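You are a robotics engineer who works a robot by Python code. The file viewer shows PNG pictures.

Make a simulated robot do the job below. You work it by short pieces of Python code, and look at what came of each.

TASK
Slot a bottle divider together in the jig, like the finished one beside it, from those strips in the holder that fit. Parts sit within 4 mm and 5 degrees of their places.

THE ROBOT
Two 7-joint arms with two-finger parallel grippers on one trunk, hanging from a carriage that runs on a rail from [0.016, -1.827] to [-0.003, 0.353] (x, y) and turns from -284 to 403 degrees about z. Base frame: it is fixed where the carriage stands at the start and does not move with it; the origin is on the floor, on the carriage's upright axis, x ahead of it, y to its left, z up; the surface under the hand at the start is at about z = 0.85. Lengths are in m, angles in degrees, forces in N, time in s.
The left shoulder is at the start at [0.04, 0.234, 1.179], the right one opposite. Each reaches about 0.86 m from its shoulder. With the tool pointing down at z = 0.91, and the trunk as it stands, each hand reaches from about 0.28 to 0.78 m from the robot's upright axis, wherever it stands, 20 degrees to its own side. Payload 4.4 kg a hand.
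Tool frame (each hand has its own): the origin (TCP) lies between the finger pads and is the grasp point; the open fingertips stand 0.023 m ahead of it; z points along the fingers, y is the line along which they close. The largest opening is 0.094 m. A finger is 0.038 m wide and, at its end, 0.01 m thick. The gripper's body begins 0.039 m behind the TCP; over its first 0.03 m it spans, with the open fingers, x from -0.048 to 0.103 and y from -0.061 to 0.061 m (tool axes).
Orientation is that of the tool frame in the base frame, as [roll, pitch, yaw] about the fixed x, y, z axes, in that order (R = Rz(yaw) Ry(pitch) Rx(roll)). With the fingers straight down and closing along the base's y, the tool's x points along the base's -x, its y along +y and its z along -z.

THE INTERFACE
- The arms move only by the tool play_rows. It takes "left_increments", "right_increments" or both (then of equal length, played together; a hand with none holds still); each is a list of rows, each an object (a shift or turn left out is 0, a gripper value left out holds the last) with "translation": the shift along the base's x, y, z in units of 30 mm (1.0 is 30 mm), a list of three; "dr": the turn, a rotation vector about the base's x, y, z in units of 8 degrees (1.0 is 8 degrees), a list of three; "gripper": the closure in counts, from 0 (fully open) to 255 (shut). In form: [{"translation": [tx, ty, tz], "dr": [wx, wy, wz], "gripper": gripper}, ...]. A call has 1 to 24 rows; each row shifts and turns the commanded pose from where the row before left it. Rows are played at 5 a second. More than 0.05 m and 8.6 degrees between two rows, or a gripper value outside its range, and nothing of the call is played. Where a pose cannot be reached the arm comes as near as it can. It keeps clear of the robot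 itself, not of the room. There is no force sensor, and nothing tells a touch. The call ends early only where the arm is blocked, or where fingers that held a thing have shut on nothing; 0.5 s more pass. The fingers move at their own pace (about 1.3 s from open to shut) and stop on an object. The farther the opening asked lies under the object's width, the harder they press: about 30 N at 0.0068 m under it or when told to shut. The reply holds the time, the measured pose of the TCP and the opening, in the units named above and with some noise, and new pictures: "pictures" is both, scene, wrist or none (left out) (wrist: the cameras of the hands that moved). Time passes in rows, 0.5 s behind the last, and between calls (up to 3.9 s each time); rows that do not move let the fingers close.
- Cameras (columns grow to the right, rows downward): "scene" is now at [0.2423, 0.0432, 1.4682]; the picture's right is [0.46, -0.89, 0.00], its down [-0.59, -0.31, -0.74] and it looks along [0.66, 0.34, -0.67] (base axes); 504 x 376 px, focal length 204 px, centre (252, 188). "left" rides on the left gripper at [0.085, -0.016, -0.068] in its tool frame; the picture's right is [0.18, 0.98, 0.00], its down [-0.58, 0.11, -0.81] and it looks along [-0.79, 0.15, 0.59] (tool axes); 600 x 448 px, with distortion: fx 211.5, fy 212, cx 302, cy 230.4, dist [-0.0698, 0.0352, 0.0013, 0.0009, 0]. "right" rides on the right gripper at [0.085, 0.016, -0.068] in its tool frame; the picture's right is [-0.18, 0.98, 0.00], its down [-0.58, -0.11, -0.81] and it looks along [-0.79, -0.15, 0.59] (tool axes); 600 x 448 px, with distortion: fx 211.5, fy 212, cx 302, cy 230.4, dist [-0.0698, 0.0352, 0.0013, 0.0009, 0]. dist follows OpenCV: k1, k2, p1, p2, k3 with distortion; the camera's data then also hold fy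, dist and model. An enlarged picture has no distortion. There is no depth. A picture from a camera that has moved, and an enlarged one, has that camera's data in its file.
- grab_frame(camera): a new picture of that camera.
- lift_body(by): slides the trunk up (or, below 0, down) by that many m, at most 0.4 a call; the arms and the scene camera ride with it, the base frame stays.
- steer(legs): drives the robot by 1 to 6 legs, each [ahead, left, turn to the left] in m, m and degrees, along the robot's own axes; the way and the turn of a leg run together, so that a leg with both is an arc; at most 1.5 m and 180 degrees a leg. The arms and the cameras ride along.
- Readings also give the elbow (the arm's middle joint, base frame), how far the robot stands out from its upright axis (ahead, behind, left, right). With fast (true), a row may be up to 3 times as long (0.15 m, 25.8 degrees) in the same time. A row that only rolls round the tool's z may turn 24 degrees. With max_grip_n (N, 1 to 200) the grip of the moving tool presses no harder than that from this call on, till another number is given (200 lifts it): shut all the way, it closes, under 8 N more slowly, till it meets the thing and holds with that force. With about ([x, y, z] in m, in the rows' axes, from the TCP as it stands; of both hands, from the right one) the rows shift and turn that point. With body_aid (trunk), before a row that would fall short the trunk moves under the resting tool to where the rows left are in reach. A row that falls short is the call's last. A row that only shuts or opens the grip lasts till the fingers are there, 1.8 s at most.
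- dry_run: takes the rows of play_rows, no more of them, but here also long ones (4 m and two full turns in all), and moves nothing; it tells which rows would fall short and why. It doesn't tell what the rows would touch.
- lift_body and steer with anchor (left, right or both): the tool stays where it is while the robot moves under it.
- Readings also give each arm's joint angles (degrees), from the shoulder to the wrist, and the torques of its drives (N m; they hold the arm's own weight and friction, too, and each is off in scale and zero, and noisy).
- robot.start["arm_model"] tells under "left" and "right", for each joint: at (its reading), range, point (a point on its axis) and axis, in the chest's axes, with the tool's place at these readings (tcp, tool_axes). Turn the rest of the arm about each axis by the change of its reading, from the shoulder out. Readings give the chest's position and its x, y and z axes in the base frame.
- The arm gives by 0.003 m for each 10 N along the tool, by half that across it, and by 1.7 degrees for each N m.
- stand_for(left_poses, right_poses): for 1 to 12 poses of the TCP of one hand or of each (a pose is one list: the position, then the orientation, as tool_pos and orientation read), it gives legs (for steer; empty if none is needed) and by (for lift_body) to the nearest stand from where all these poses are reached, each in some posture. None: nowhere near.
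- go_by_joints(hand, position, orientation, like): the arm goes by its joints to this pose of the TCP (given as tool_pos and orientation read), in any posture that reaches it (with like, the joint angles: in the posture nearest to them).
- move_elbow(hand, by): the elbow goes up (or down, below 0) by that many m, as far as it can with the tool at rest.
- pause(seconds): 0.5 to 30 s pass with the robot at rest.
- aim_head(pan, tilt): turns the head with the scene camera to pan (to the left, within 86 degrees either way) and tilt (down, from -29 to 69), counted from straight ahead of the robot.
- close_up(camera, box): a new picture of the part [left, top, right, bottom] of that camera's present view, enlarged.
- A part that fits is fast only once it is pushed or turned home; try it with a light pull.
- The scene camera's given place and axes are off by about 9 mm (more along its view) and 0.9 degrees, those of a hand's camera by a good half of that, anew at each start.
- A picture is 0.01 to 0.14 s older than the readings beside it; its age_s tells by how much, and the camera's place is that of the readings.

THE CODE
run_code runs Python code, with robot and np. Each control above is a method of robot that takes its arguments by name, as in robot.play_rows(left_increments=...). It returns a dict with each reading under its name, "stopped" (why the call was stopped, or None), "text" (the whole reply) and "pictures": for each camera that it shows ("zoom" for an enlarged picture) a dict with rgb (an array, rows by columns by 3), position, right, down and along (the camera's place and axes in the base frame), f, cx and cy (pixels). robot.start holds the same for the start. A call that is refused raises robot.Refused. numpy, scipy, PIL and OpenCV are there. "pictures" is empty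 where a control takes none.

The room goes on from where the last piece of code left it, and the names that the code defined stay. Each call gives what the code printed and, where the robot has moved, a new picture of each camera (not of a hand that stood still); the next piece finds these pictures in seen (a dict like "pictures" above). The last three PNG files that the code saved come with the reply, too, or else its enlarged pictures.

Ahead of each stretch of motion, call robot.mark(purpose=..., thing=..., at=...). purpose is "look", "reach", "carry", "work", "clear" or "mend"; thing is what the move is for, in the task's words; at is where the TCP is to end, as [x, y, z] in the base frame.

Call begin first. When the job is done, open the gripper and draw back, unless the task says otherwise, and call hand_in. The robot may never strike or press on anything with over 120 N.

Request:
begin()

```text
The code runs in /workdir/runs/start0.
clock: 0.0
left_tool_pos: [0.3223, 0.3639, 1.1823]
left_orientation: [180.0, -0.1, -179.9]
left_gripper_width: 0.0945
left_joint angles: [-0.1, 114.1, 19.3, 130.6, 120.3, -87.8, 44.2]
left_joint torques: [6.15, 12.18, 7.2, -3.55, 0.11, -0.01, 0.1]
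left_elbow: [0.0688, 0.5744, 1.342]
right_tool_pos: [0.4947, 0.0071, 1.2051]
right_orientation: [-180.0, 0.0, -179.9]
right_gripper_width: 0.094
right_joint angles: [104.1, 13.5, -78.2, 88.2, -76.3, 105.2, -102.1]
right_joint torques: [19.48, 0.81, 8.55, -1.38, 0.15, 0.02, 0.07]
right_elbow: [0.3978, -0.2917, 1.2742]
trunk travel left (down, up): [-0.316, 0.454]
robot x, y, heading: [0.002, -0.0015, 0.1]
stands out: [0.541, 0.094, 0.655, 0.362]
chest position: [0.0, 0.0, 1.1782]
chest axes: [[1.0, 0.0, 0.0], [0.0, 1.0, 0.0], [0.0, 0.0, 1.0]]
head pan, tilt: [27.7, 42.1]
at 0 s; pictures: scene, right, left
```

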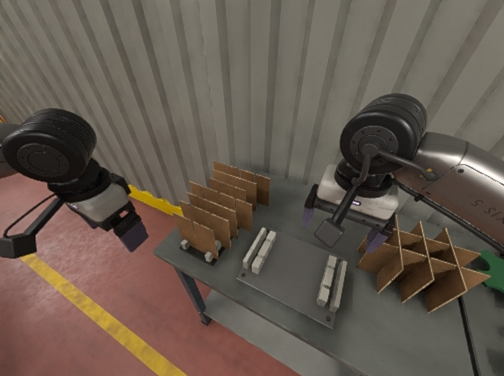

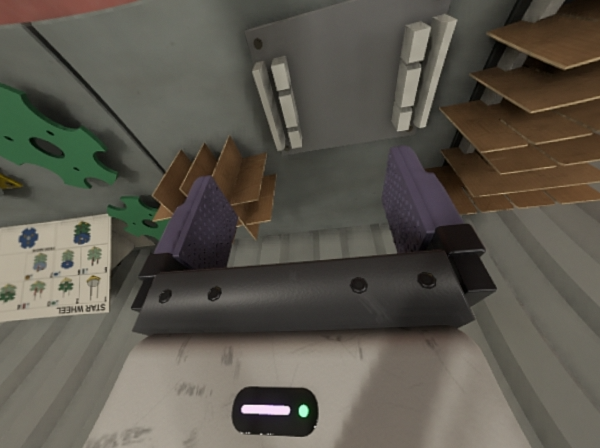

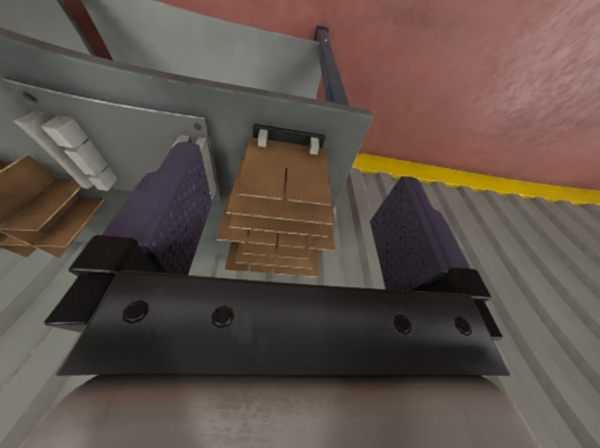

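```python
import json
from PIL import Image
print(robot.start.keys())
print(robot.start['arm_model'])
for k,v in robot.start['pictures'].items():
    print(k,{a:b for a,b in v.items() if a!='rgb'})
def save(p,name):
    Image.fromarray(p['rgb']).save(name)
Z={}
for n,b in [('holder',[160,150,290,280]),('jig',[225,210,365,340]),('model',[350,200,504,330])]:
    r=robot.close_up(camera='scene',box=b)
    Z[n]=r['pictures']['zoom']; save(Z[n],n+'.png')
    print({a:b for a,b in Z[n].items() if a!='rgb'},Z[n]['rgb'].shape)
```

```text
dict_keys(['stopped', 'text', 'clock', 'left_tool_pos', 'left_orientation', 'left_gripper_width', 'left_joint angles', 'left_joint torques', 'left_elbow', 'right_tool_pos', 'right_orientation', 'right_gripper_width', 'right_joint angles', 'right_joint torques', 'right_elbow', 'trunk travel left (down, up)', 'robot x, y, heading', 'stands out', 'chest position', 'chest axes', 'head pan, tilt', 'pictures', 'arm_model'])
{'left': {'at': [-0.13, 114.09, 19.29, 130.58, 120.33, -87.8, 44.21], 'range': [[-66.0, 170.0], [-23.0, 147.0], [-147.0, 147.0], [2.0, 144.0], [-164.0, 164.0], [-115.0, 115.0], [-172.0, 172.0]], 'point': [[0.04, 0.1614, 0.0], [0.04, 0.2343, 0.0], [0.0401, 0.3369, 0.0459], [0.0699, 0.572, 0.1622], [0.1638, 0.5184, 0.1741], [0.3224, 0.3643, 0.1656], [0.3225, 0.3643, 0.1106]], 'axis': [[0.0, -1.0, 0.0], [1.0, 0.0, -0.0023], [-0.0009, -0.9129, -0.4082], [0.3284, 0.3853, -0.8624], [-0.7168, 0.6963, 0.0381], [-0.6968, -0.7173, -0.0002], [-0.0004, 0.0001, 1.0]], 'slides': [False, False, False, False, False, False, False], 'tcp': [0.3225, 0.3643, 0.0036], 'tool_axes': [[-1.0, -0.0008, -0.0004], [-0.0008, 1.0, -0.0001], [0.0004, -0.0001, -1.0]]}, 'right': {'at': [104.12, 13.51, -78.16, 88.16, -76.27, 105.18, -102.08], 'range': [[-66.0, 170.0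], [-23.0, 147.0], [-147.0, 147.0], [2.0, 144.0], [-164.0, 164.0], [-115.0, 115.0], [-172.0, 172.0]], 'point': [[0.04, -0.1614, 0.0], [0.04, -0.2344, 0.0], [0.1459, -0.2606, 0.0267], [0.3985, -0.2921, 0.0968], [0.4488, -0.2021, 0.1313], [0.4935, 0.0068, 0.1894], [0.4935, 0.0068, 0.1344]], 'axis': [[0.0, -1.0, 0.0], [0.244, 0.0, -0.9698], [0.9429, -0.2337, 0.2373], [-0.2853, -0.1995, 0.9374], [0.2018, 0.9436, 0.2623], [-0.9779, 0.2091, 0.0001], [0.0, 0.0005, -1.0]], 'slides': [False, False, False, False, False, False, False], 'tcp': [0.4935, 0.0069, 0.0274], 'tool_axes': [[-1.0, -0.0002, 0.0], [-0.0002, 1.0, 0.0005], [0.0, 0.0005, -1.0]]}}
scene {'position': array([0.2423, 0.0432, 1.4682]), 'right': array([ 0.4644, -0.8856,  0.    ]), 'down': array([-0.594 , -0.3115, -0.7417]), 'along': array([ 0.6569,  0.3445, -0.6707]), 'f': 204.3, 'cx': 252.0, 'cy': 188.0, 'age_s': 0.057}
right {'position': array([0.4077, 0.0232, 1.2734]), 'right': array([1.839e-01, 9.829e-01, 7.000e-04]), 'down': array([ 0.5805, -0.1092,  0.8069]), 'along': array([ 0.7932, -0.1481, -0.5907]), 'f': 211.5, 'cx': 302.0, 'cy': 230.4, 'fy': 212.0, 'dist': array([-0.0698,  0.0352,  0.0013,  0.0009,  0.    ]), 'model': 'radial', 'age_s': 0.051}
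left {'position': array([0.2363, 0.3491, 1.2508]), 'right': array([-1.845e-01,  9.829e-01,  5.000e-04]), 'down': array([0.5822, 0.1088, 0.8057]), 'along': array([ 0.7918,  0.149 , -0.5922]), 'f': 211.5, 'cx': 302.0, 'cy': 230.4, 'fy': 212.0, 'dist': array([-0.0698,  0.0352,  0.0013,  0.0009,  0.    ]), 'model': 'radial', 'age_s': 0.031}
{'position': array([0.2423, 0.0432, 1.4682]), 'right': array([ 0.4644, -0.8856,  0.    ]), 'down': array([-0.594 , -0.3115, -0.7417]), 'along': array([ 0.6569,  0.3445, -0.6707]), 'f': 590.9, 'cx': 330.1, 'cy': 109.9, 'age_s': 0.057} (376, 504, 3)
{'position': array([0.2423, 0.0432, 1.4682]), 'right': array([ 0.4644, -0.8856,  0.    ]), 'down': array([-0.594 , -0.3115, -0.7417]), 'along': array([ 0.6569,  0.3445, -0.6707]), 'f': 590.9, 'cx': 127.6, 'cy': -63.6, 'age_s': 0.057} (376, 504, 3)
{'position': array([0.2423, 0.0432, 1.4682]), 'right': array([ 0.4644, -0.8856,  0.    ]), 'down': array([-0.594 , -0.3115, -0.7417]), 'along': array([ 0.6569,  0.3445, -0.6707]), 'f': 590.9, 'cx': -224.9, 'cy': -34.7, 'age_s': 0.057} (376, 504, 3)
at 0 s; pictures: holder.png, jig.png, model.png
```

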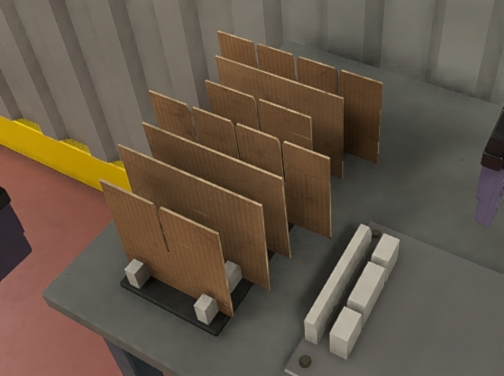

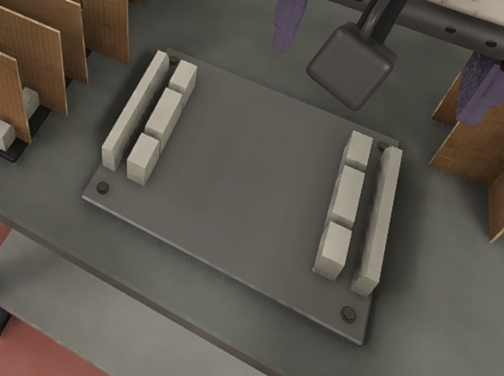

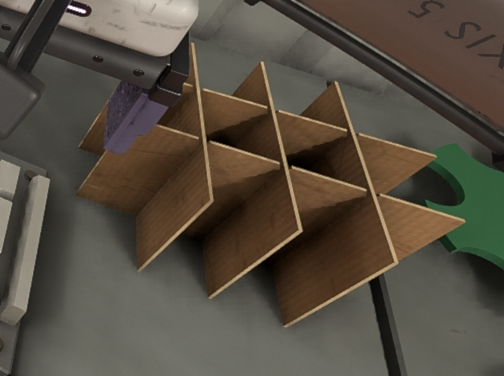

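```python
def cu(cam,b,name=None):
    r=robot.close_up(camera=cam,box=b)
    p=r['pictures']['zoom']
    if name: save(p,name+'.png'); Z[name]=p
    return p
cu('scene',[175,155,275,230],'h1')
cu('scene',[170,195,270,270],'h2')
cu('left',[190,110,370,290],'l1')
for n in ['h1','h2','l1']: print({a:b for a,b in Z[n].items() if a!='rgb'},Z[n]['rgb'].shape)
```

```text
{'position': array([0.2423, 0.0432, 1.4682]), 'right': array([ 0.4644, -0.8856,  0.    ]), 'down': array([-0.594 , -0.3115, -0.7417]), 'along': array([ 0.6569,  0.3445, -0.6707]), 'f': 1024.3, 'cx': 387.4, 'cy': 165.4, 'age_s': 0.057} (376, 504, 3)
{'position': array([0.2423, 0.0432, 1.4682]), 'right': array([ 0.4644, -0.8856,  0.    ]), 'down': array([-0.594 , -0.3115, -0.7417]), 'along': array([ 0.6569,  0.3445, -0.6707]), 'f': 1024.3, 'cx': 412.4, 'cy': -35.1, 'age_s': 0.057} (376, 504, 3)
{'position': array([0.2363, 0.3491, 1.2508]), 'right': array([-1.845e-01,  9.829e-01,  5.000e-04]), 'down': array([0.5822, 0.1088, 0.8057]), 'along': array([ 0.7918,  0.149 , -0.5922]), 'f': 510.6, 'cx': 355.8, 'cy': 300.1, 'age_s': 0.031} (447, 600, 3)
at 0 s; pictures: h1.png, h2.png, l1.png
```

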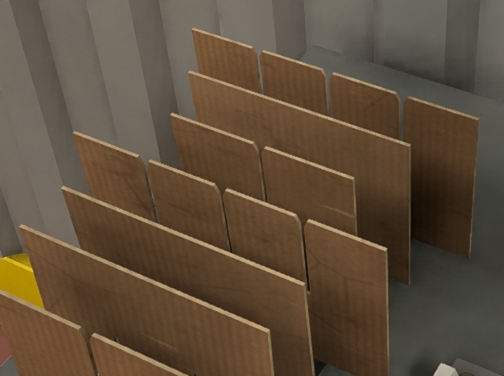

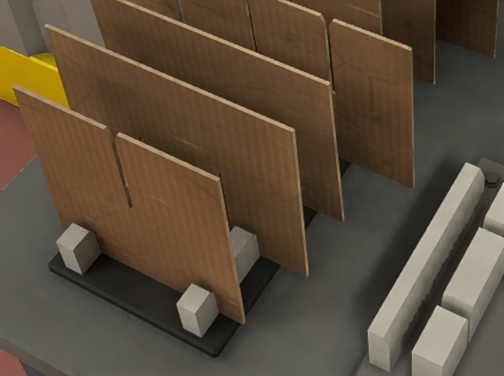

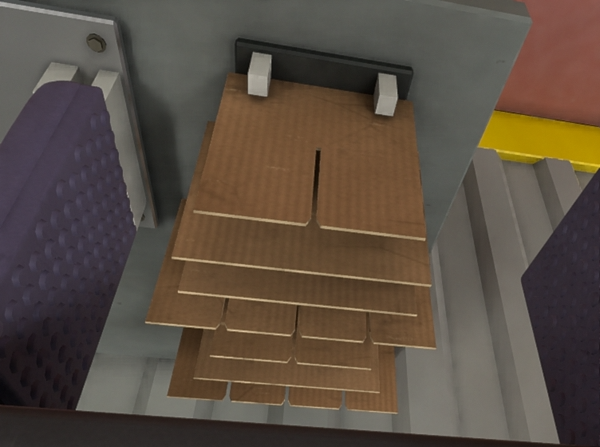

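```python
import cv2
np.set_printoptions(precision=4,suppress=True,linewidth=160)
def ray(p,u,v):
    if 'dist' in p:
        K=np.array([[p['f'],0,p['cx']],[0,p['fy'],p['cy']],[0,0,1]])
        x,y=cv2.undistortPointsIter(np.array([[[u,v]]],float),K,np.array(p['dist']),None,None,(3,100,1e-9))[0,0]
    else:
        x=(u-p['cx'])/p['f']; y=(v-p['cy'])/p['f']
    d=x*np.array(p['right'])+y*np.array(p['down'])+np.array(p['along'])
    return np.array(p['position']),d/np.linalg.norm(d)
def tri(obs):
    A=np.zeros((3,3));b=np.zeros(3);rs=[]
    for p,u,v in obs:
        o,d=ray(p,u,v);M=np.eye(3)-np.outer(d,d);A+=M;b+=M@o;rs.append((o,M))
    X=np.linalg.solve(A,b)
    return X,[round(float(np.linalg.norm(M@(X-o))),4) for o,M in rs]
def onz(p,u,v,z):
    o,d=ray(p,u,v);return o+d*(z-o[2])/d[2]
S={1:[('h2',13,88),('h2',219,178),(425,238),(195,212)],
2:[('h1',20,226),('h1',269,330),(431,285),(172,258)],
3:[('h1',62,187),('h1',305,283),(416,315),(178,292)],
4:[('h1',74,132),('h1',387,249),(436,348),(146,322)],
5:[('h1',171,114),('h1',354,178),(371,369),(210,357)],
6:[('h1',188,72),('h1',410,145),(380,392),(194,379)],
7:[('h1',193,29),('h1',478,119),(397,413),(167,397)]}
for k,s in S.items():
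    a,ea=tri([(Z[s[0][0]],*s[0][1:]),(Z['l1'],*s[2])])
    b,eb=tri([(Z[s[1][0]],*s[1][1:]),(Z['l1'],*s[3])])
    print(k,a,b,ea,eb,np.linalg.norm(a-b),(a+b)/2,np.degrees(np.arctan2(*(a-b)[[1,0]])))
cu('right',[230,0,470,180],'r1')
cu('right',[130,120,300,250],'r2')
cu('right',[400,0,600,230],'r3')
```

```text
1 [0.4936 0.4486 0.9959] [0.4881 0.2904 1.0084] [0.0001, 0.0001] [0.0026, 0.0026] 0.1587928373891395 [0.4908 0.3695 1.0021] 88.01176524532771
2 [0.5426 0.4679 0.9976] [0.5345 0.2716 1.0106] [0.0007, 0.0007] [0.0019, 0.0019] 0.19690978636067133 [0.5386 0.3698 1.0041] 87.61602711158574
3 [0.5818 0.4664 1.0003] [0.5746 0.2721 1.0106] [0.0009, 0.0009] [0.0014, 0.0014] 0.19472065945841177 [0.5782 0.3692 1.0055] 87.87473558637653
4 [0.6318 0.4999 0.999 ] [0.6211 0.2419 1.0114] [0.002, 0.002] [0.0011, 0.0011] 0.25850270440352313 [0.6265 0.3709 1.0052] 87.61693717683103
5 [0.6753 0.4463 1.0039] [0.6692 0.292  1.0112] [0.0016, 0.0016] [0.0004, 0.0004] 0.15457790737625424 [0.6723 0.3691 1.0075] 87.73468698428304
6 [0.7224 0.4658 1.004 ] [0.7159 0.2744 1.0115] [0.0022, 0.0022] [0.0007, 0.0007] 0.19163809439726484 [0.7191 0.3701 1.0077] 88.04799132766342
7 [0.7713 0.4967 1.0038] [0.7612 0.244  1.0127] [0.0027, 0.0027] [0.0005, 0.0005] 0.2531056117653711 [0.7663 0.3704 1.0082] 87.70485467882837
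at 0 s; pictures: r1.png, r2.png, r3.png
```

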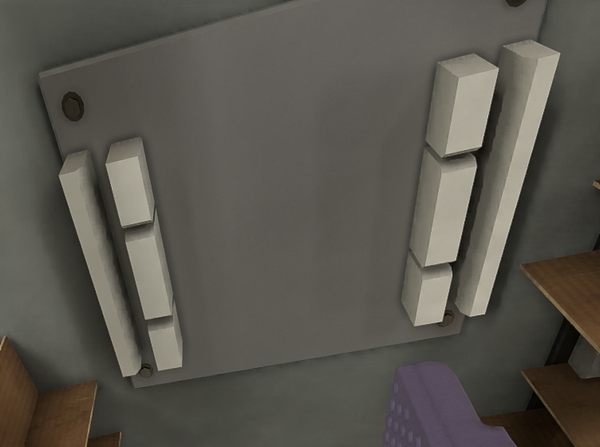

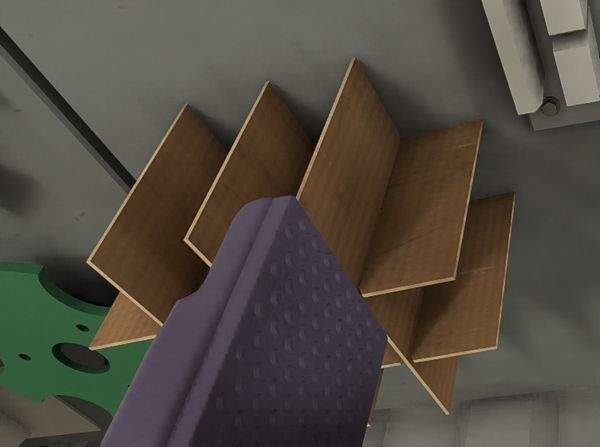

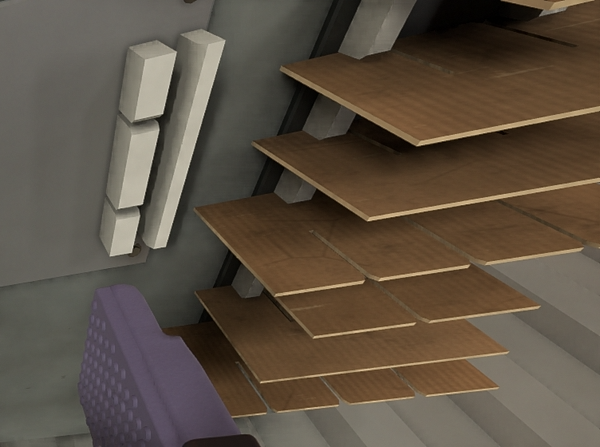

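```python
cu('right',[375,10,475,85],'r4')
cu('right',[365,65,465,140],'r5')
cu('right',[225,50,360,155],'r6')
```

```text
at 0 s; pictures: r4.png, r5.png, r6.png
```

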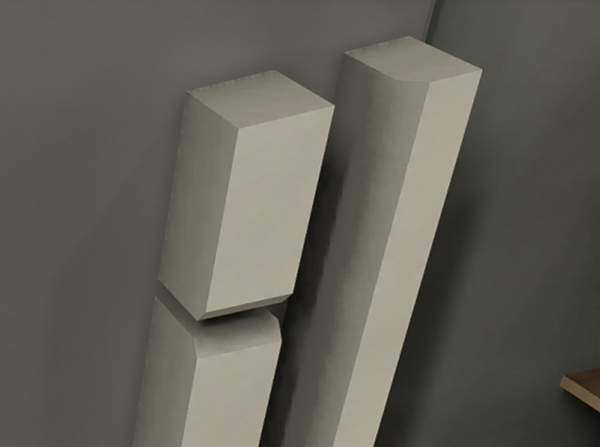

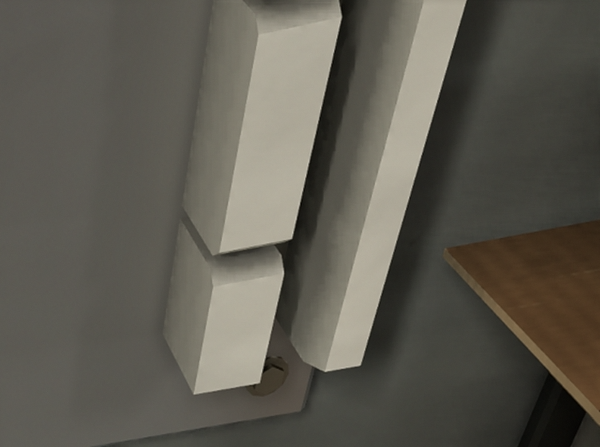

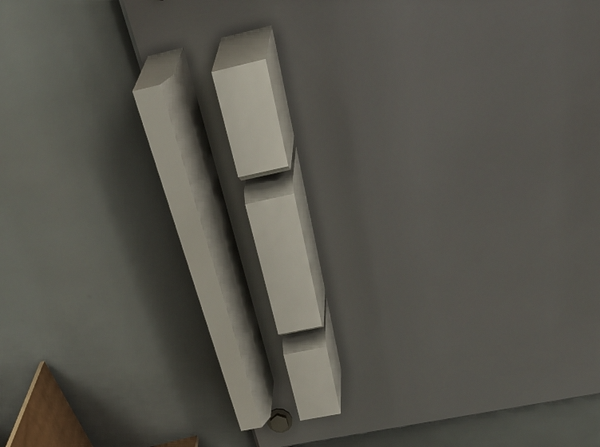

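```python
cu('scene',[220,220,304,283],'s1')
cu('scene',[292,252,376,315],'s2')
cu('left',[0,90,140,200],'l2')
```

```text
at 0 s; pictures: s1.png, s2.png, l2.png
```

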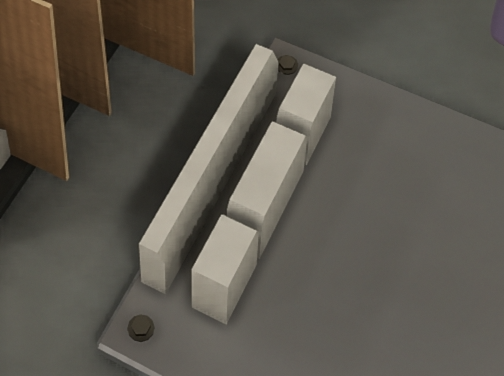

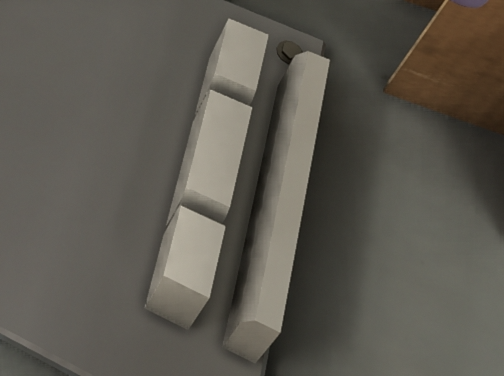

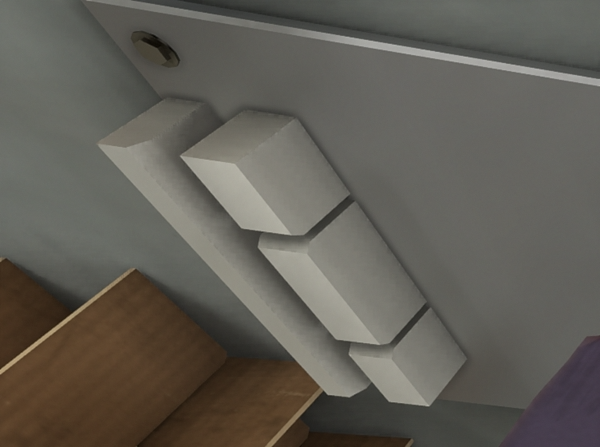

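```python
from scipy.optimize import least_squares
from scipy.spatial.transform import Rotation as Rot
CAM={'holder':'scene','jig':'scene','model':'scene'}
for n in Z:
    if n not in CAM: CAM[n]={'h':'scene','s':'scene','l':'left','r':'right'}[n[0]]
P0={}; SIG={}
def par(n,v,s=None):
    P0[n]=v; SIG[n]=s
for c,st,sr in [('scene',0.007,0.6),('left',0.0035,0.35),('right',0.0035,0.35)]:
    for i in range(3): par(f'{c}_t{i}',0.,st*(1.5 if i==2 else 1)); par(f'{c}_r{i}',0.,np.radians(sr))
for n,v in dict(jx=0.58,jy=0.07,jw=0.,ue=.07,p=.062,g=.005,vb0=.09,vb1=.11,zt=.885,zp=.856,us=.07,vs0=.126,vsc=.13,vs1=.14,zs=.885,hx=.62,hy=.37,hw=0.,hp=.045,ztop=1.0,zbot=.856,LL=.25,LC=.19,LD=.155).items(): par(n,v,None)
P0['zp']=.856;SIG['zp']=0.01
for k in range(1,8): par(f'du{k}',0.,.002); par(f'dv{k}',0.,.002)
def campose(p,cam,P):
    Rm=np.array([p['right'],p['down'],p['along']]).T
    t=np.array([P[f'{cam}_t{i}'] for i in range(3)]); r=np.array([P[f'{cam}_r{i}'] for i in range(3)])
    return np.array(p['position'])+Rm@t, Rm@Rot.from_rotvec(r).as_matrix()
def projc(p,o,Rm,X):
    c=(np.atleast_2d(X)-o)@Rm; x=c[:,0]/c[:,2]; y=c[:,1]/c[:,2]
    if 'dist' in p:
        k1,k2,p1,p2,k3=p['dist'];r2=x*x+y*y;rad=1+k1*r2+k2*r2*r2+k3*r2**3
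        x,y=x*rad+2*p1*x*y+p2*(r2+2*x*x),y*rad+p1*(r2+2*y*y)+2*p2*x*y
    return np.stack([p['f']*x+p['cx'],p.get('fy',p['f'])*y+p['cy']],1)
def loc(x,y,w,u,v,z):
    return np.array([x+u*np.cos(w)-v*np.sin(w),y+u*np.sin(w)+v*np.cos(w),z])
def J(u,v,z):
    cu_,cv_,cz_=[compile(e,'','eval') for e in (u,v,z)]
    return lambda P: loc(P['jx'],P['jy'],P['jw'],eval(cu_,{},P),eval(cv_,{},P),eval(cz_,{},P))
LEN={1:'LD',2:'LC',3:'LC',4:'LL',5:'LD',6:'LC',7:'LL'}
def H(k,s,top=True):
    return lambda P: loc(P['hx'],P['hy'],P['hw'],(k-4)*P['hp']+(P[f'du{k}'] if top else 0),s*P[LEN[k]]/2+P[f'dv{k}'],P['ztop'] if top else P['zbot'])
OBS=[]
U=['-ue','-p/2-g','-p/2+g','p/2-g','p/2+g','ue']
def blocks(img,sg,pts):
    for i,(a,b) in pts.items():
        OBS.append((img,J(U[i],sg+'vb0','zt'),a)); OBS.append((img,J(U[i],sg+'vb1','zt'),b))
blocks('r4','',{0:((239,128),(334,105)),1:((206,312),(293,293)),2:((197,358),(281,341))})
blocks('r5','',{2:((258,32),(341,15)),3:((219,252),(293,238)),4:((213,285),(284,273)),5:((194,394),(260,383))})
blocks('r6','-',{0:((266,59),(212,71)),1:((288,166),(239,177)),2:((294,195),(246,205)),3:((322,326),(279,334)),4:((326,346),(284,354)),5:((340,413),(300,420))})
blocks('s1','',{0:((227,285),(192,267)),1:((256,232),(222,216)),2:((263,216),(229,201)),3:((305,136),(273,123)),4:((311,123),(279,111)),5:((335,77),(305,65))})
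blocks('s2','-',{0:((164,275),(209,297)),1:((181,206),(225,226)),2:((186,188),(230,207)),3:((210,90),(251,107)),4:((214,75),(255,91)),5:((228,19),(268,35))})
blocks('l2','-',{0:((235,163),(180,155)),1:((291,235),(242,228)),2:((305,253),(258,247)),3:((379,345),(337,340)),4:((390,357),(348,353)),5:((429,406),(391,403))})
for img,u,v,z,px in [('r4','-ue','vb0','zp',(188,91)),('r4','-ue','vb1','zp',(275,70)),('r4','-us','vsc','zs',(429,81)),('r4','-us','vs1','zs',(482,69)),('r4','-us','vs0','zp',(345,53)),('r4','-us','vs1','zp',(411,36)),('r5','us','vsc','zs',(326,372)),('r5','us','vs1','zs',(361,366)),('r6','-us','-vs1','zs',(133,91)),('r6','us','-vs1','zs',(241,430)),('s1','-ue','vb1','zp',(193,305)),('s1','-ue','vb0','zp',(226,323)),('s1','-us','vs1','zs',(139,241)),('s1','us','vs1','zs',(256,45)),('s2','-ue','-vb0','zp',(145,307)),('s2','-ue','-vb1','zp',(188,329)),('s2','-us','-vs1','zs',(281,331)),('s2','us','-vs1','zs',(329,60)),('l2','-ue','-vb1','zp',(243,110)),('l2','-ue','-vb0','zp',(297,118)),('l2','-us','-vs1','zs',(98,144)),('l2','us','-vs1','zs',(329,396))]:
    OBS.append((img,J(u,v,z),px))
for k,s in S.items():
    OBS+= [(s[0][0],H(k,1),s[0][1:]),(s[1][0],H(k,-1),s[1][1:]),('l1',H(k,1),s[2]),('l1',H(k,-1),s[3])]
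OBS+=[('r3',H(2,-1),(417,143)),('r3',H(2,-1,0),(281,68)),('r3',H(3,-1),(367,219)),('r3',H(3,-1,0),(252,143)),('r3',H(4,-1),(274,295)),('r3',H(4,-1,0),(194,208)),('r3',H(5,-1),(311,337)),('r3',H(5,1),(540,308)),('r3',H(6,-1),(260,381)),('r3',H(6,-1,0),(195,291)),('r3',H(6,1),(509,352)),('r3',H(7,1),(499,387)),
('h2',H(1,-1,0),(243,323)),('h2',H(2,-1,0),(307,276)),('h2',H(3,-1,0),(342,221)),('h2',H(4,-1,0),(414,187)),('h1',H(6,-1,0),(409,284)),('h1',H(7,-1,0),(470,257))]
def fit(P):
    names=list(P0)
    def res(x,full=False):
        Q=dict(zip(names,x)); cp={}; out=[]
        for img,fn,px in OBS:
            if img not in cp: cp[img]=campose(Z[img],CAM[img],Q)
            out+=list(projc(Z[img],*cp[img],fn(Q))[0]-np.array(px))
        if full: return np.array(out).reshape(-1,2)
        out+=[(Q[n]-P0[n])/SIG[n] for n in names if SIG[n]]
        return np.array(out)
    s=least_squares(res,[P.get(n,P0[n]) for n in names],x_scale=0.01,loss='soft_l1',f_scale=2)
    cov=np.linalg.pinv(s.jac.T@s.jac)
    return dict(zip(names,s.x)),dict(zip(names,np.sqrt(np.diag(cov)))),res(s.x,True)
P,SD,rr=fit(P0)
print('rms',np.sqrt((rr**2).mean()),np.abs(rr).max())
for n in P: print(n,round(P[n],4),round(SD[n],4),end=' | ')
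```

```text
rms 0.7458335514382822 2.589647626265389
scene_t0 -0.0015 0.0031 | scene_r0 0.0041 0.0026 | scene_t1 0.0031 0.0029 | scene_r1 -0.0008 0.0036 | scene_t2 -0.0146 0.0051 | scene_r2 -0.0032 0.0031 | left_t0 -0.0004 0.0032 | left_r0 -0.006 0.0021 | left_t1 -0.0024 0.0026 | left_r1 -0.0027 0.0037 | left_t2 0.01 0.0043 | left_r2 0.0 0.0028 | right_t0 0.0005 0.003 | right_r0 0.004 0.0017 | right_t1 0.0022 0.0028 | right_r1 -0.0023 0.0035 | right_t2 -0.0033 0.0043 | right_r2 -0.0081 0.0028 | jx 0.5642 0.0049 | jy 0.0681 0.003 | jw 0.0101 0.0042 | ue 0.0696 0.0009 | p 0.0626 0.0008 | g 0.0047 0.0001 | vb0 0.0896 0.0011 | vb1 0.1093 0.0014 | zt 0.9023 0.0055 | zp 0.8638 0.0059 | us 0.0696 0.0009 | vs0 0.1248 0.0016 | vsc 0.1286 0.0016 | vs1 0.1391 0.0017 | zs 0.9026 0.0055 | hx 0.6205 0.0055 | hy 0.3675 0.0037 | hw 0.0162 0.0047 | hp 0.0478 0.0006 | ztop 1.0107 0.0044 | zbot 0.863 0.0059 | LL 0.2476 0.0031 | LC 0.1862 0.0024 | LD 0.1492 0.0019 | du1 0.0045 0.0007 | dv1 0.0009 0.0009 | du2 0.0046 0.0005 | dv2 0.0004 0.0008 | du3 -0.0026 0.0006 | dv3 0.0003 0.0008 | du4 -0.0025 0.0006 | dv4 -0.0002 0.0008 | du5 -0.002 0.0007 | dv5 -0.0002 0.0008 | du6 -0.0026 0.0008 | dv6 -0.0003 0.0009 | du7 -0.0021 0.001 | dv7 -0.0009 0.0009 |
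at 0 s; pictures: none, as the robot has not moved
```

```python
poses=[[0.762,0.37,0.99,180,0,90],[0.762,0.37,1.06,180,0,90],[0.713,0.37,1.17,180,0,90],[0.527,0.367,0.99,180,0,90],[0.527,0.367,1.17,180,0,90],[0.533,0.068,0.99,180,0,90],[0.564,0.006,0.99,180,0,0],[0.564,0.006,1.17,180,0,0],[0.564,0.13,1.17,180,0,0]]
r=robot.stand_for(left_poses=poses); print(r['text'])
AM=robot.start['arm_model']
def fk(q,side='left'):
    m=AM[side];Rm=np.eye(3);t=np.zeros(3);pts=[]
    for i in range(7):
        a=np.array(m['axis'][i]);a/=np.linalg.norm(a);p=np.array(m['point'][i])
        pts.append(Rm@p+t)
        Ri=Rot.from_rotvec(a*np.radians(q[i]-m['at'][i])).as_matrix()
        t=t+Rm@(p-Ri@p);Rm=Rm@Ri
    return Rm@np.array(m['tcp'])+t,Rm@np.array(m['tool_axes']).T,pts
def ik(pos,Rt,q0):
    rg=np.array(AM['left']['range'])
    def f(q):
        p,Rm,_=fk(q);return np.r_[(p-pos)*1000,np.degrees(Rot.from_matrix(Rt.T@Rm).as_rotvec())*3,(q-q0)*0.005]
    s=least_squares(f,q0,bounds=(rg[:,0],rg[:,1]));return s.x,np.linalg.norm(s.fun[:6])
for hd,dy,dz in [(-30,0,0),(-35,0.08,0),(-35,0.0,0.08)]:
    print(hd,dy,dz);Rb=Rot.from_euler('z',hd,degrees=True).as_matrix()
    for ps in poses:
        q,e=ik(Rb.T@(np.array(ps[:3])-[0,dy,1.178+dz]),Rb.T@Rot.from_euler('xyz',ps[3:],degrees=True).as_matrix(),np.array(AM['left']['at']))
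        print(ps[:3],q.round(0),round(e,2),(Rb@fk(q)[2][3]+[0,dy,1.178+dz]).round(2))
```

```text
legs: [[-0.0013, 0.15, 0.0], [0.0, 0.0, -60.0]]
by: 0.0
-30 0 0
[0.762, 0.37, 0.99] [  50.   68.  -30.   60.   66. -102.  -78.] 0.0 [0.44 0.41 1.1 ]
[0.762, 0.37, 1.06] [  61.   68.  -31.   59.   63. -110.  -79.] 0.0 [0.45 0.4  1.12]
[0.713, 0.37, 1.17] [-22. 111.  20.  70. 110. -93. -72.] 0.0 [0.4  0.44 1.3 ]
[0.527, 0.367, 0.99] [ -41.   64.   55.  118.   77. -108.  -54.] 0.0 [0.26 0.52 1.06]
[0.527, 0.367, 1.17] [ 39. 122. -36. 112. 115. -87. -58.] 0.0 [0.24 0.51 1.33]
[0.533, 0.068, 0.99] [-46. 127.  28. 121. 101. -57.  -8.] 0.0 [0.46 0.34 1.32]
[0.564, 0.006, 0.99] [-56. 134.  39. 111. 105. -60. -99.] 0.0 [0.49 0.28 1.31]
[0.564, 0.006, 1.17] [ -42.  132.   50.  106.  119.  -81. -105.] 0.0 [0.45 0.31 1.37]
[0.564, 0.13, 1.17] [ -26.  116.   37.  112.  114.  -88. -114.] 0.0 [0.4  0.42 1.33]
-35 0.08 0
[0.762, 0.37, 0.99] [  41.   71.  -24.   71.   70. -102.  -66.] 0.0 [0.46 0.47 1.1 ]
[0.762, 0.37, 1.06] [-37. 110.  21.  70. 112. -79. -67.] 0.0 [0.46 0.47 1.27]
[0.713, 0.37, 1.17] [-13. 108.  16.  79. 107. -95. -60.] 0.0 [0.42 0.5  1.29]
[0.527, 0.367, 0.99] [ 17. 121. -48. 125. 102. -51. -42.] 0.0 [0.33 0.54 1.35]
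[0.527, 0.367, 1.17] [ 40. 122. -34. 120. 116. -87. -46.] 0.0 [0.27 0.57 1.34]
[0.533, 0.068, 0.99] [-49. 133.  31. 119. 103. -56.  -1.] 0.0 [0.5  0.34 1.33]
[0.564, 0.006, 0.99] [-59. 138.  42. 108. 106. -60. -93.] 0.0 [0.52 0.29 1.31]
[0.564, 0.006, 1.17] [ -45.  137.   52.  102.  120.  -81. -100.] 0.0 [0.48 0.32 1.37]
[0.564, 0.13, 1.17] [ -30.  120.   40.  113.  116.  -86. -106.] 0.0 [0.45 0.44 1.34]
-35 0.0 0.08
[0.762, 0.37, 0.99] [ 28.  73. -22.  60.  73. -89. -77.] 0.0 [0.44 0.41 1.17]
[0.762, 0.37, 1.06] [ 34.  76. -20.  63.  73. -97. -76.] 0.0 [0.44 0.42 1.19]
[0.713, 0.37, 1.17] [  6. 101.  -9.  77. 102. -89. -69.] 0.0 [0.4  0.46 1.33]
[0.527, 0.367, 0.99] [ 10. 119. -62. 116. 102. -35. -54.] 0.0 [0.35 0.46 1.41]
[0.527, 0.367, 1.17] [ 39. 129. -56. 118. 113. -69. -61.] 0.0 [0.24 0.49 1.44]
[0.533, 0.068, 0.99] [-53. 123.  21. 122.  88. -49.  -1.] 0.0 [0.5  0.31 1.36]
[0.564, 0.006, 0.99] [-61. 131.  30. 113.  96. -50. -93.] 0.0 [0.52 0.25 1.36]
[0.564, 0.006, 1.17] [ -42.  125.   39.  114.  111.  -73. -101.] 0.0 [0.48 0.31 1.42]
[0.564, 0.13, 1.17] [ -19.  106.   22.  120.  104.  -84. -110.] 0.0 [0.42 0.42 1.36]
at 0 s; pictures: scene
```

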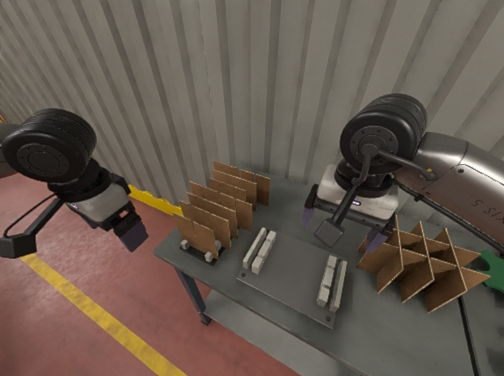

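```python
robot.mark(purpose='reach',thing='long strip at the back of the holder',at=[0.473,0.113,1.182])
r=robot.steer(legs=[[0,0,-35]]); print(r['text'])
robot.mark(purpose='look',thing='holder and jig',at=list(r['left_tool_pos']))
r=robot.aim_head(pan=65,tilt=42); print(r['text'])
last=r
```

```text
clock: 2.2
left_tool_pos: [0.4734, 0.1124, 1.1827]
left_orientation: [-180.0, 0.0, 145.0]
left_gripper_width: 0.0945
left_joint angles: [-0.1, 114.1, 19.3, 130.6, 120.3, -87.8, 44.2]
left_joint torques: [6.89, 11.77, 7.36, -3.33, 0.04, 0.05, 0.04]
left_elbow: [0.3874, 0.4255, 1.3394]
right_tool_pos: [0.408, -0.2766, 1.2057]
right_orientation: [179.9, 0.0, 145.0]
right_gripper_width: 0.094
right_joint angles: [104.1, 13.5, -78.1, 88.2, -76.3, 105.2, -102.1]
right_joint torques: [20.09, 0.55, 8.23, -1.68, 0.18, 0.11, 0.08]
right_elbow: [0.1584, -0.4692, 1.2755]
trunk travel left (down, up): [-0.316, 0.454]
robot x, y, heading: [0.0016, 0.0007, -35.0]
stands out: [0.541, 0.094, 0.655, 0.362]
chest position: [0.0001, 0.0003, 1.1782]
chest axes: [[0.8185, -0.5746, -0.0001], [0.5746, 0.8185, 0.0002], [0.0, -0.0002, 1.0]]
head pan, tilt: [27.7, 42.1]
clock: 3.6
left_tool_pos: [0.4734, 0.1119, 1.1826]
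left_orientation: [-180.0, 0.0, 145.0]
left_gripper_width: 0.0945
left_joint angles: [-0.1, 114.1, 19.3, 130.6, 120.3, -87.8, 44.2]
left_joint torques: [6.24, 12.11, 7.46, -3.59, 0.08, 0.05, 0.01]
left_elbow: [0.3874, 0.4255, 1.3394]
right_tool_pos: [0.4079, -0.2771, 1.2057]
right_orientation: [180.0, 0.0, 144.9]
right_gripper_width: 0.094
right_joint angles: [104.1, 13.5, -78.2, 88.2, -76.3, 105.2, -102.1]
right_joint torques: [19.72, 1.09, 8.43, -1.42, 0.17, 0.06, 0.1]
right_elbow: [0.1584, -0.4692, 1.2755]
trunk travel left (down, up): [-0.316, 0.454]
robot x, y, heading: [0.0016, 0.0007, -35.0]
stands out: [0.541, 0.094, 0.655, 0.362]
chest position: [0.0, 0.0, 1.1782]
chest axes: [[0.8182, -0.5749, 0.0], [0.5749, 0.8182, 0.0], [0.0, 0.0, 1.0]]
head pan, tilt: [64.9, 42.1]
at 4 s; pictures: scene, right, left
```

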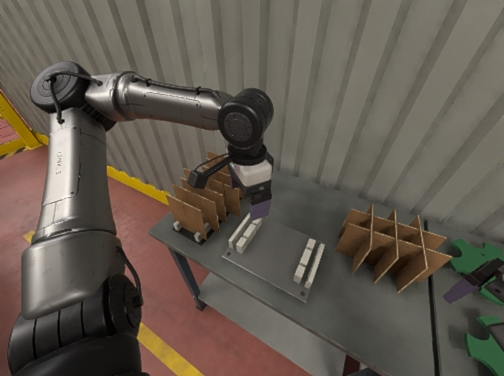

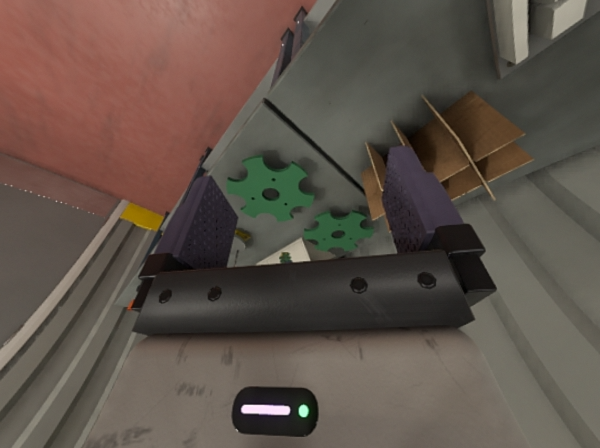

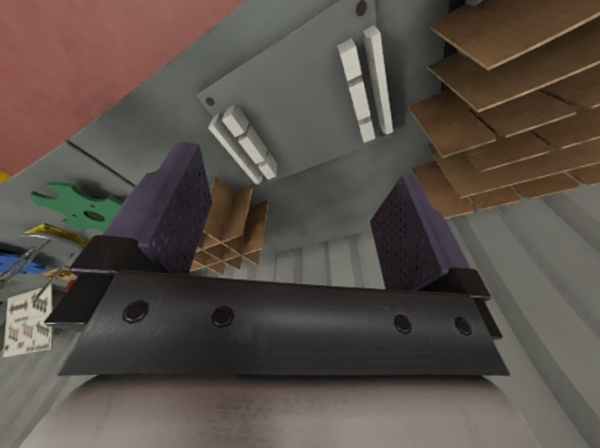

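```python
VIEW={n:CAM[n]+'0' for n in Z}
stand=[1]
def cu(cam,b,name):
    r=robot.close_up(camera=cam,box=[int(x) for x in b])
    p=r['pictures']['zoom']; save(p,name+'.png'); Z[name]=p; CAM[name]=cam; VIEW[name]=cam+str(stand[0] if cam=='left' else 1)
    return p
for n,b in [('a1',[280,15,460,150]),('a2',[185,95,310,190]),('a3',[400,0,600,230])]:
    p=cu('left',b,n); print(p['position'],p['along'],p['f'])
```

```text
[0.3935 0.1487 1.2513] [ 0.7341 -0.334  -0.5911] 664.6
[0.3935 0.1487 1.2513] [ 0.7341 -0.334  -0.5911] 947.1
[0.3935 0.1487 1.2513] [ 0.7341 -0.334  -0.5911] 399.6
at 4 s; pictures: a1.png, a2.png, a3.png
```

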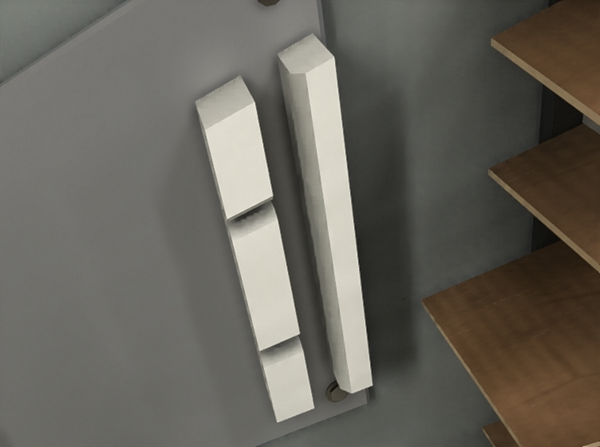

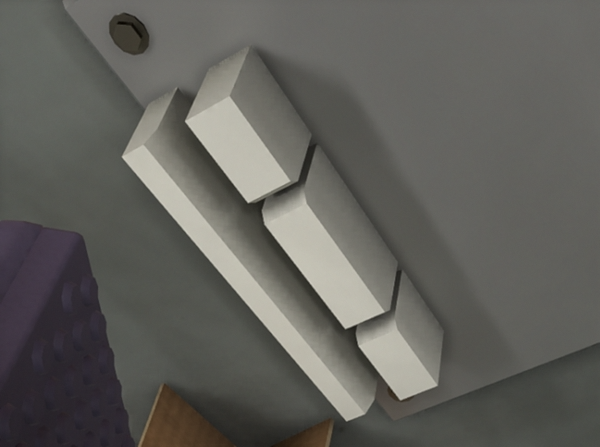

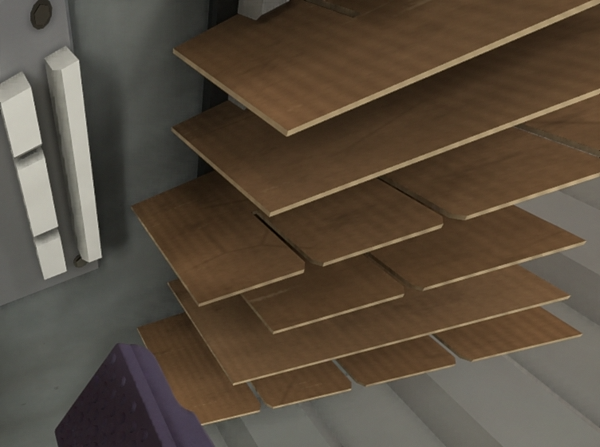

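```python
for n,b in [('a4',[215,205,340,300]),('a5',[150,150,270,250]),('a6',[330,200,460,300])]:
    p=cu('scene',b,n); print(p['position'],p['along'],p['f'])
```

```text
[ 0.2116 -0.0457  1.4682] [ 0.6437  0.3692 -0.6703] 808.6
[ 0.2116 -0.0457  1.4682] [ 0.6437  0.3692 -0.6703] 768.2
[ 0.2116 -0.0457  1.4682] [ 0.6437  0.3692 -0.6703] 768.2
at 4 s; pictures: a4.png, a5.png, a6.png
```

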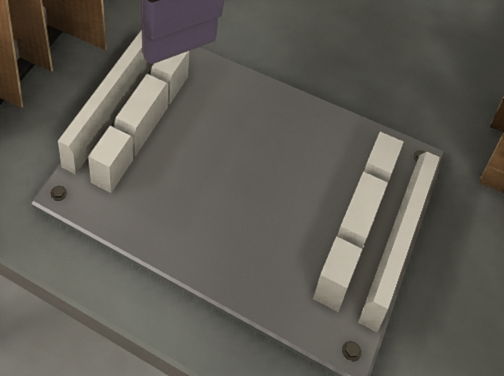

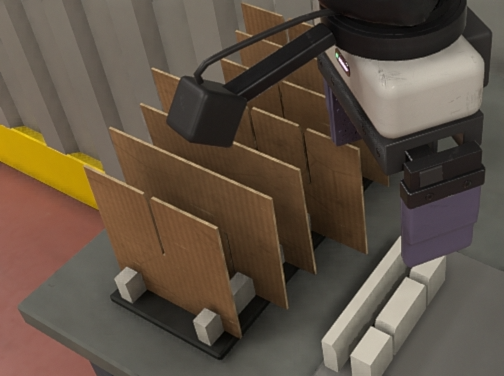

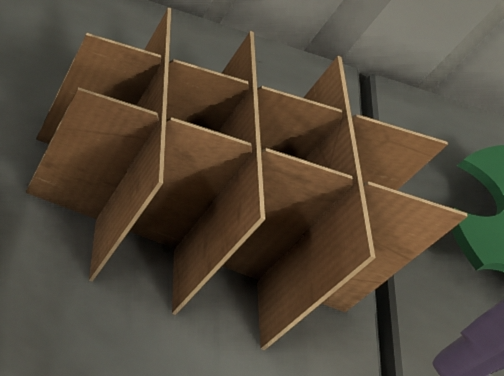

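```python
blocks('a1','',{0:((205,130),(255,102)),1:((226,220),(273,196)),2:((231,241),(276,219)),3:((258,351),(300,334)),4:((262,368),(302,352)),5:((277,422),(314,408))})
blocks('a2','-',{0:((229,96),(186,121)),1:((291,181),(250,203)),2:((305,202),(266,224)),3:((383,311),(346,329)),4:((396,327),(359,344)),5:((437,385),(401,401))})
for img,u,v,z,px in [('a1','-ue','vb0','zp',(195,102)),('a1','-ue','vb1','zp',(239,76)),('a1','-us','vsc','zs',(305,73)),('a1','-us','vs1','zs',(334,57)),('a1','us','vsc','zs',(351,393)),('a1','us','vs1','zs',(372,386)),('a1','-us','vs0','zp',(278,54)),('a1','-us','vs1','zp',(312,34)),('a2','-ue','-vb0','zp',(249,45)),('a2','-us','-vs1','zs',(122,156)),('a2','-us','-vsc','zs',(144,144)),('a2','us','-vs1','zs',(347,421)),('a2','us','-vsc','zs',(364,413)),('a4','ue','-vb0','zt',(380,131)),('a4','ue','-vb1','zt',(404,140)),('a4','-ue','vb1','zt',(89,156)),('a4','-ue','vb0','zt',(108,166)),('a4','us','-vs1','zs',(440,156)),('a4','-us','vs1','zs',(58,140)),('a4','-ue','-vb0','zt',(320,274)),('a4','-ue','-vb1','zt',(348,288))]:
    OBS.append((img,J(u,v,z),px))
for img,k,s,t,px in [('a1',2,-1,0,(491,42)),('a1',3,-1,0,(489,172)),('a1',4,-1,0,(423,300)),('a1',6,-1,0,(483,428)),('a3',2,-1,1,(287,133)),('a3',3,-1,1,(268,213)),('a3',4,-1,1,(199,305)),('a3',5,-1,1,(274,333)),('a3',6,-1,1,(233,384)),('a3',5,1,1,(585,241)),('a3',6,1,1,(569,296)),('a3',7,1,1,(582,335)),('a3',7,-1,0,(137,328)),('a5',1,1,1,(84,167)),('a5',1,-1,1,(217,228)),('a5',2,1,1,(109,128)),('a5',2,-1,1,(271,199)),('a5',3,1,1,(141,104)),('a5',3,-1,1,(300,170)),('a5',4,1,1,(152,68)),('a5',4,-1,1,(359,149)),('a5',1,-1,0,(240,338)),('a5',2,-1,0,(287,310)),('a5',3,-1,0,(315,274)),('a5',4,-1,0,(366,254))]:
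    OBS.append((img,H(k,s,t),px))
def cp_(img,Q):
    o,Rm=campose(Z[img],CAM[img],Q); v=VIEW[img]
    if f'{v}_vt0' in Q:
        o=o+np.array([Q[f'{v}_vt{i}'] for i in range(3)]); Rm=Rm@Rot.from_rotvec([Q[f'{v}_vr{i}'] for i in range(3)]).as_matrix()
    return o,Rm
def fit(P):
    for v in {VIEW[o[0]] for o in OBS}:
        for i in range(3): par(f'{v}_vt{i}',0.,.0005); par(f'{v}_vr{i}',0.,np.radians(.06))
    names=list(P0)
    def res(x,full=False):
        Q=dict(zip(names,x)); cp={}; out=[]
        for img,fn,px in OBS:
            if img not in cp: cp[img]=cp_(img,Q)
            out+=list(projc(Z[img],*cp[img],fn(Q))[0]-np.array(px))
        if full: return np.array(out).reshape(-1,2)
        out+=[(Q[n]-P0[n])/SIG[n] for n in names if SIG[n]]
        return np.array(out)
    s=least_squares(res,[P.get(n,P0[n]) for n in names],x_scale=0.01,loss='soft_l1',f_scale=2,max_nfev=12)
    cov=np.linalg.pinv(s.jac.T@s.jac)
    return dict(zip(names,s.x)),dict(zip(names,np.sqrt(np.diag(cov)))),res(s.x,True)
def report():
    print('rms',np.sqrt((rr**2).mean()),[(OBS[i][0],OBS[i][2],rr[i].round(1)) for i in np.where(np.abs(rr).max(1)>2.5)[0]])
    for n in P:
        if '_v' not in n: print(n,round(P[n],4),round(SD[n],4),end=' | ')
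P,SD,rr=fit(P);report()
```

```text
rms 0.7332848323982548 [('s1', (192, 267), array([-0.2,  2.5])), ('s1', (279, 111), array([ 0.3, -2.5]))]
scene_t0 -0.0014 0.002 | scene_r0 0.0033 0.0023 | scene_t1 0.0026 0.0027 | scene_r1 -0.0007 0.0031 | scene_t2 -0.0142 0.0024 | scene_r2 -0.0026 0.0027 | left_t0 0.0003 0.0021 | left_r0 -0.0053 0.0015 | left_t1 -0.0024 0.0024 | left_r1 -0.0038 0.003 | left_t2 0.0107 0.0031 | left_r2 -0.0001 0.0023 | right_t0 0.0007 0.0018 | right_r0 0.0039 0.0019 | right_t1 0.0023 0.0025 | right_r1 -0.0028 0.0032 | right_t2 -0.003 0.0032 | right_r2 -0.0085 0.0026 | jx 0.5647 0.0036 | jy 0.068 0.0021 | jw 0.0101 0.0037 | ue 0.0697 0.0005 | p 0.0626 0.0004 | g 0.0047 0.0001 | vb0 0.0896 0.0006 | vb1 0.1093 0.0007 | zt 0.9019 0.0042 | zp 0.8632 0.0044 | us 0.0696 0.0005 | vs0 0.125 0.0009 | vsc 0.1288 0.0009 | vs1 0.1392 0.0009 | zs 0.9021 0.0042 | hx 0.6212 0.0043 | hy 0.3678 0.0031 | hw 0.0157 0.004 | hp 0.0478 0.0003 | ztop 1.0101 0.0037 | zbot 0.8616 0.0044 | LL 0.2478 0.0017 | LC 0.1862 0.0013 | LD 0.1492 0.0011 | du1 0.0042 0.0005 | dv1 0.0008 0.0009 | du2 0.0044 0.0004 | dv2 0.0004 0.0008 | du3 -0.003 0.0005 | dv3 0.0001 0.0008 | du4 -0.0025 0.0005 | dv4 0.0001 0.0008 | du5 -0.0022 0.0006 | dv5 0.0 0.0008 | du6 -0.0027 0.0007 | dv6 -0.0005 0.0008 | du7 -0.0022 0.0009 | dv7 -0.0009 0.0009 |
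at 4 s; pictures: none, as the robot has not moved
```

```python
from scipy.spatial.transform import Slerp
from scipy.ndimage import gaussian_filter1d
def Ryaw(y,roll=180,pitch=0): return Rot.from_euler('xyz',[roll,pitch,y],degrees=True)
CMD=[np.array([0.4734,0.1121,1.1826]),Ryaw(145.0)]
def plan(wps,step=0.036,ang=7.5,blend=0.012,nmin=2):
    ps=[CMD[0]]+[np.array(w[0],float) for w in wps]; rs=[CMD[1]]+[w[1] for w in wps]
    s=[0]
    for i in range(1,len(ps)):
        s.append(s[-1]+max(np.linalg.norm(ps[i]-ps[i-1])/step,np.degrees((rs[i]*rs[i-1].inv()).magnitude())/ang,1e-3))
    s=np.array(s);N=2000;ss=np.linspace(0,s[-1],N)
    X=np.stack([np.interp(ss,s,[p[i] for p in ps]) for i in range(3)],1)
    if len(ps)>2:
        pad=np.r_[2*X[0]-X[:0:-1],X,2*X[-1]-X[-2::-1]]
        X=gaussian_filter1d(pad,blend/step/s[-1]*N,axis=0)[N-1:2*N-1]
    n=nmin
    while True:
        w=np.minimum(1,np.minimum(np.arange(1,n+1),np.arange(n,0,-1))/2.5)
        if w.sum()>=s[-1]: break
        n+=1
    t=np.minimum(np.cumsum(w)/w.sum()*s[-1],s[-1]); sl=Slerp(s,Rot.concatenate(rs))
    return [(np.array([np.interp(a,ss,X[:,i]) for i in range(3)]),sl(a)) for a in t]
def torows(path,grip=None,at=0):
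    rows=[];p,R_=CMD
    for i,(q,Q) in enumerate(path):
        row={'translation':[float(x) for x in (q-p)/0.03],'dr':[float(x) for x in np.degrees((Q*R_.inv()).as_rotvec())/8]}
        if grip is not None and i==at: row['gripper']=grip
        rows.append(row);p,R_=q,Q
    return rows
def show(r):
    print('t',r['clock'],'pos',r['left_tool_pos'],'ori',r['left_orientation'],'w',r['left_gripper_width'],'stopped',r['stopped'],'\n  err mm',((np.array(r['left_tool_pos'])-CMD[0])*1000).round(1),'q',r['left_joint angles'],'tq',r['left_joint torques'],'elbow',r['left_elbow'],'chest',r['chest position'])
def go(wps,grip=None,at=0,extra={},**kw):
    global last
    path=plan(wps,**kw);rows=torows(path,grip,at);assert len(rows)<=24,len(rows)
    last=robot.play_rows(left_increments=rows,**extra)
    CMD[0],CMD[1]=path[-1];stand[0]+=1;show(last);return last
def top(k): return (H(k,1)(P)+H(k,-1)(P))/2
YH=90+np.degrees(P['hw'])
t7=top(7);print(t7,YH)
pre=t7+[0,0,0.05]
wps=[(pre+[-0.015,-0.012,0.04],Ryaw(YH+2)),(pre,Ryaw(YH))]
rows=torows(plan(wps),170);print(len(rows))
print(robot.dry_run(left_increments=rows+[{'translation':[0,0,-1.2]}]*2)['text'])
```

```text
[0.7624 0.3691 1.0101] 90.8983000891736
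14
every row is in reach
at 4 s; pictures: scene
```

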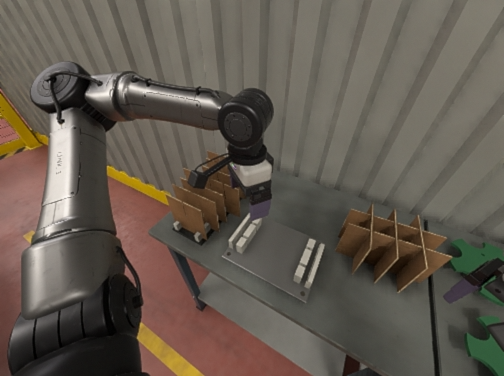

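```python
print('table far corner',onz(Z['h1'],313,46,0.855))
pl=robot.start['pictures']['left'];ps=robot.start['pictures']['scene']
print('wall foot',onz(pl,380,172,0.1),onz(pl,500,193,0.1),onz(ps,150,195,0.1),onz(ps,175,207,0.1))
```

```text
table far corner [0.969  0.5104 0.855 ]
wall foot [1.025  1.0333 0.1   ] [1.0238 2.0291 0.1   ] [1.0377 1.5684 0.1   ] [1.0314 1.2442 0.1   ]
at 4 s; pictures: none, as the robot has not moved
```

```python
robot.mark(purpose='reach',thing='long strip at the back of the holder',at=[float(x) for x in pre])
go(wps,grip=170)
cu('left',[170,0,400,172],'b1');cu('left',[170,130,400,302],'b2');cu('left',[60,130,260,280],'b3')
```

```text
t 6.9 pos [0.7639, 0.3686, 1.0597] ori [179.8, -0.1, 90.9] w 0.0312 stopped None 
  err mm [ 1.5 -0.5 -0.4] q [-30.3, 106.2, 14.2, 63.3, 110.2, -81.5, -75.9] tq [9.68, 16.88, 7.23, -2.27, -0.04, 0.1, 0.1] elbow [0.4411, 0.4145, 1.2567] chest [0.0001, 0.0, 1.178]
at 7 s; pictures: scene, left, b1.png, b2.png, b3.png
```

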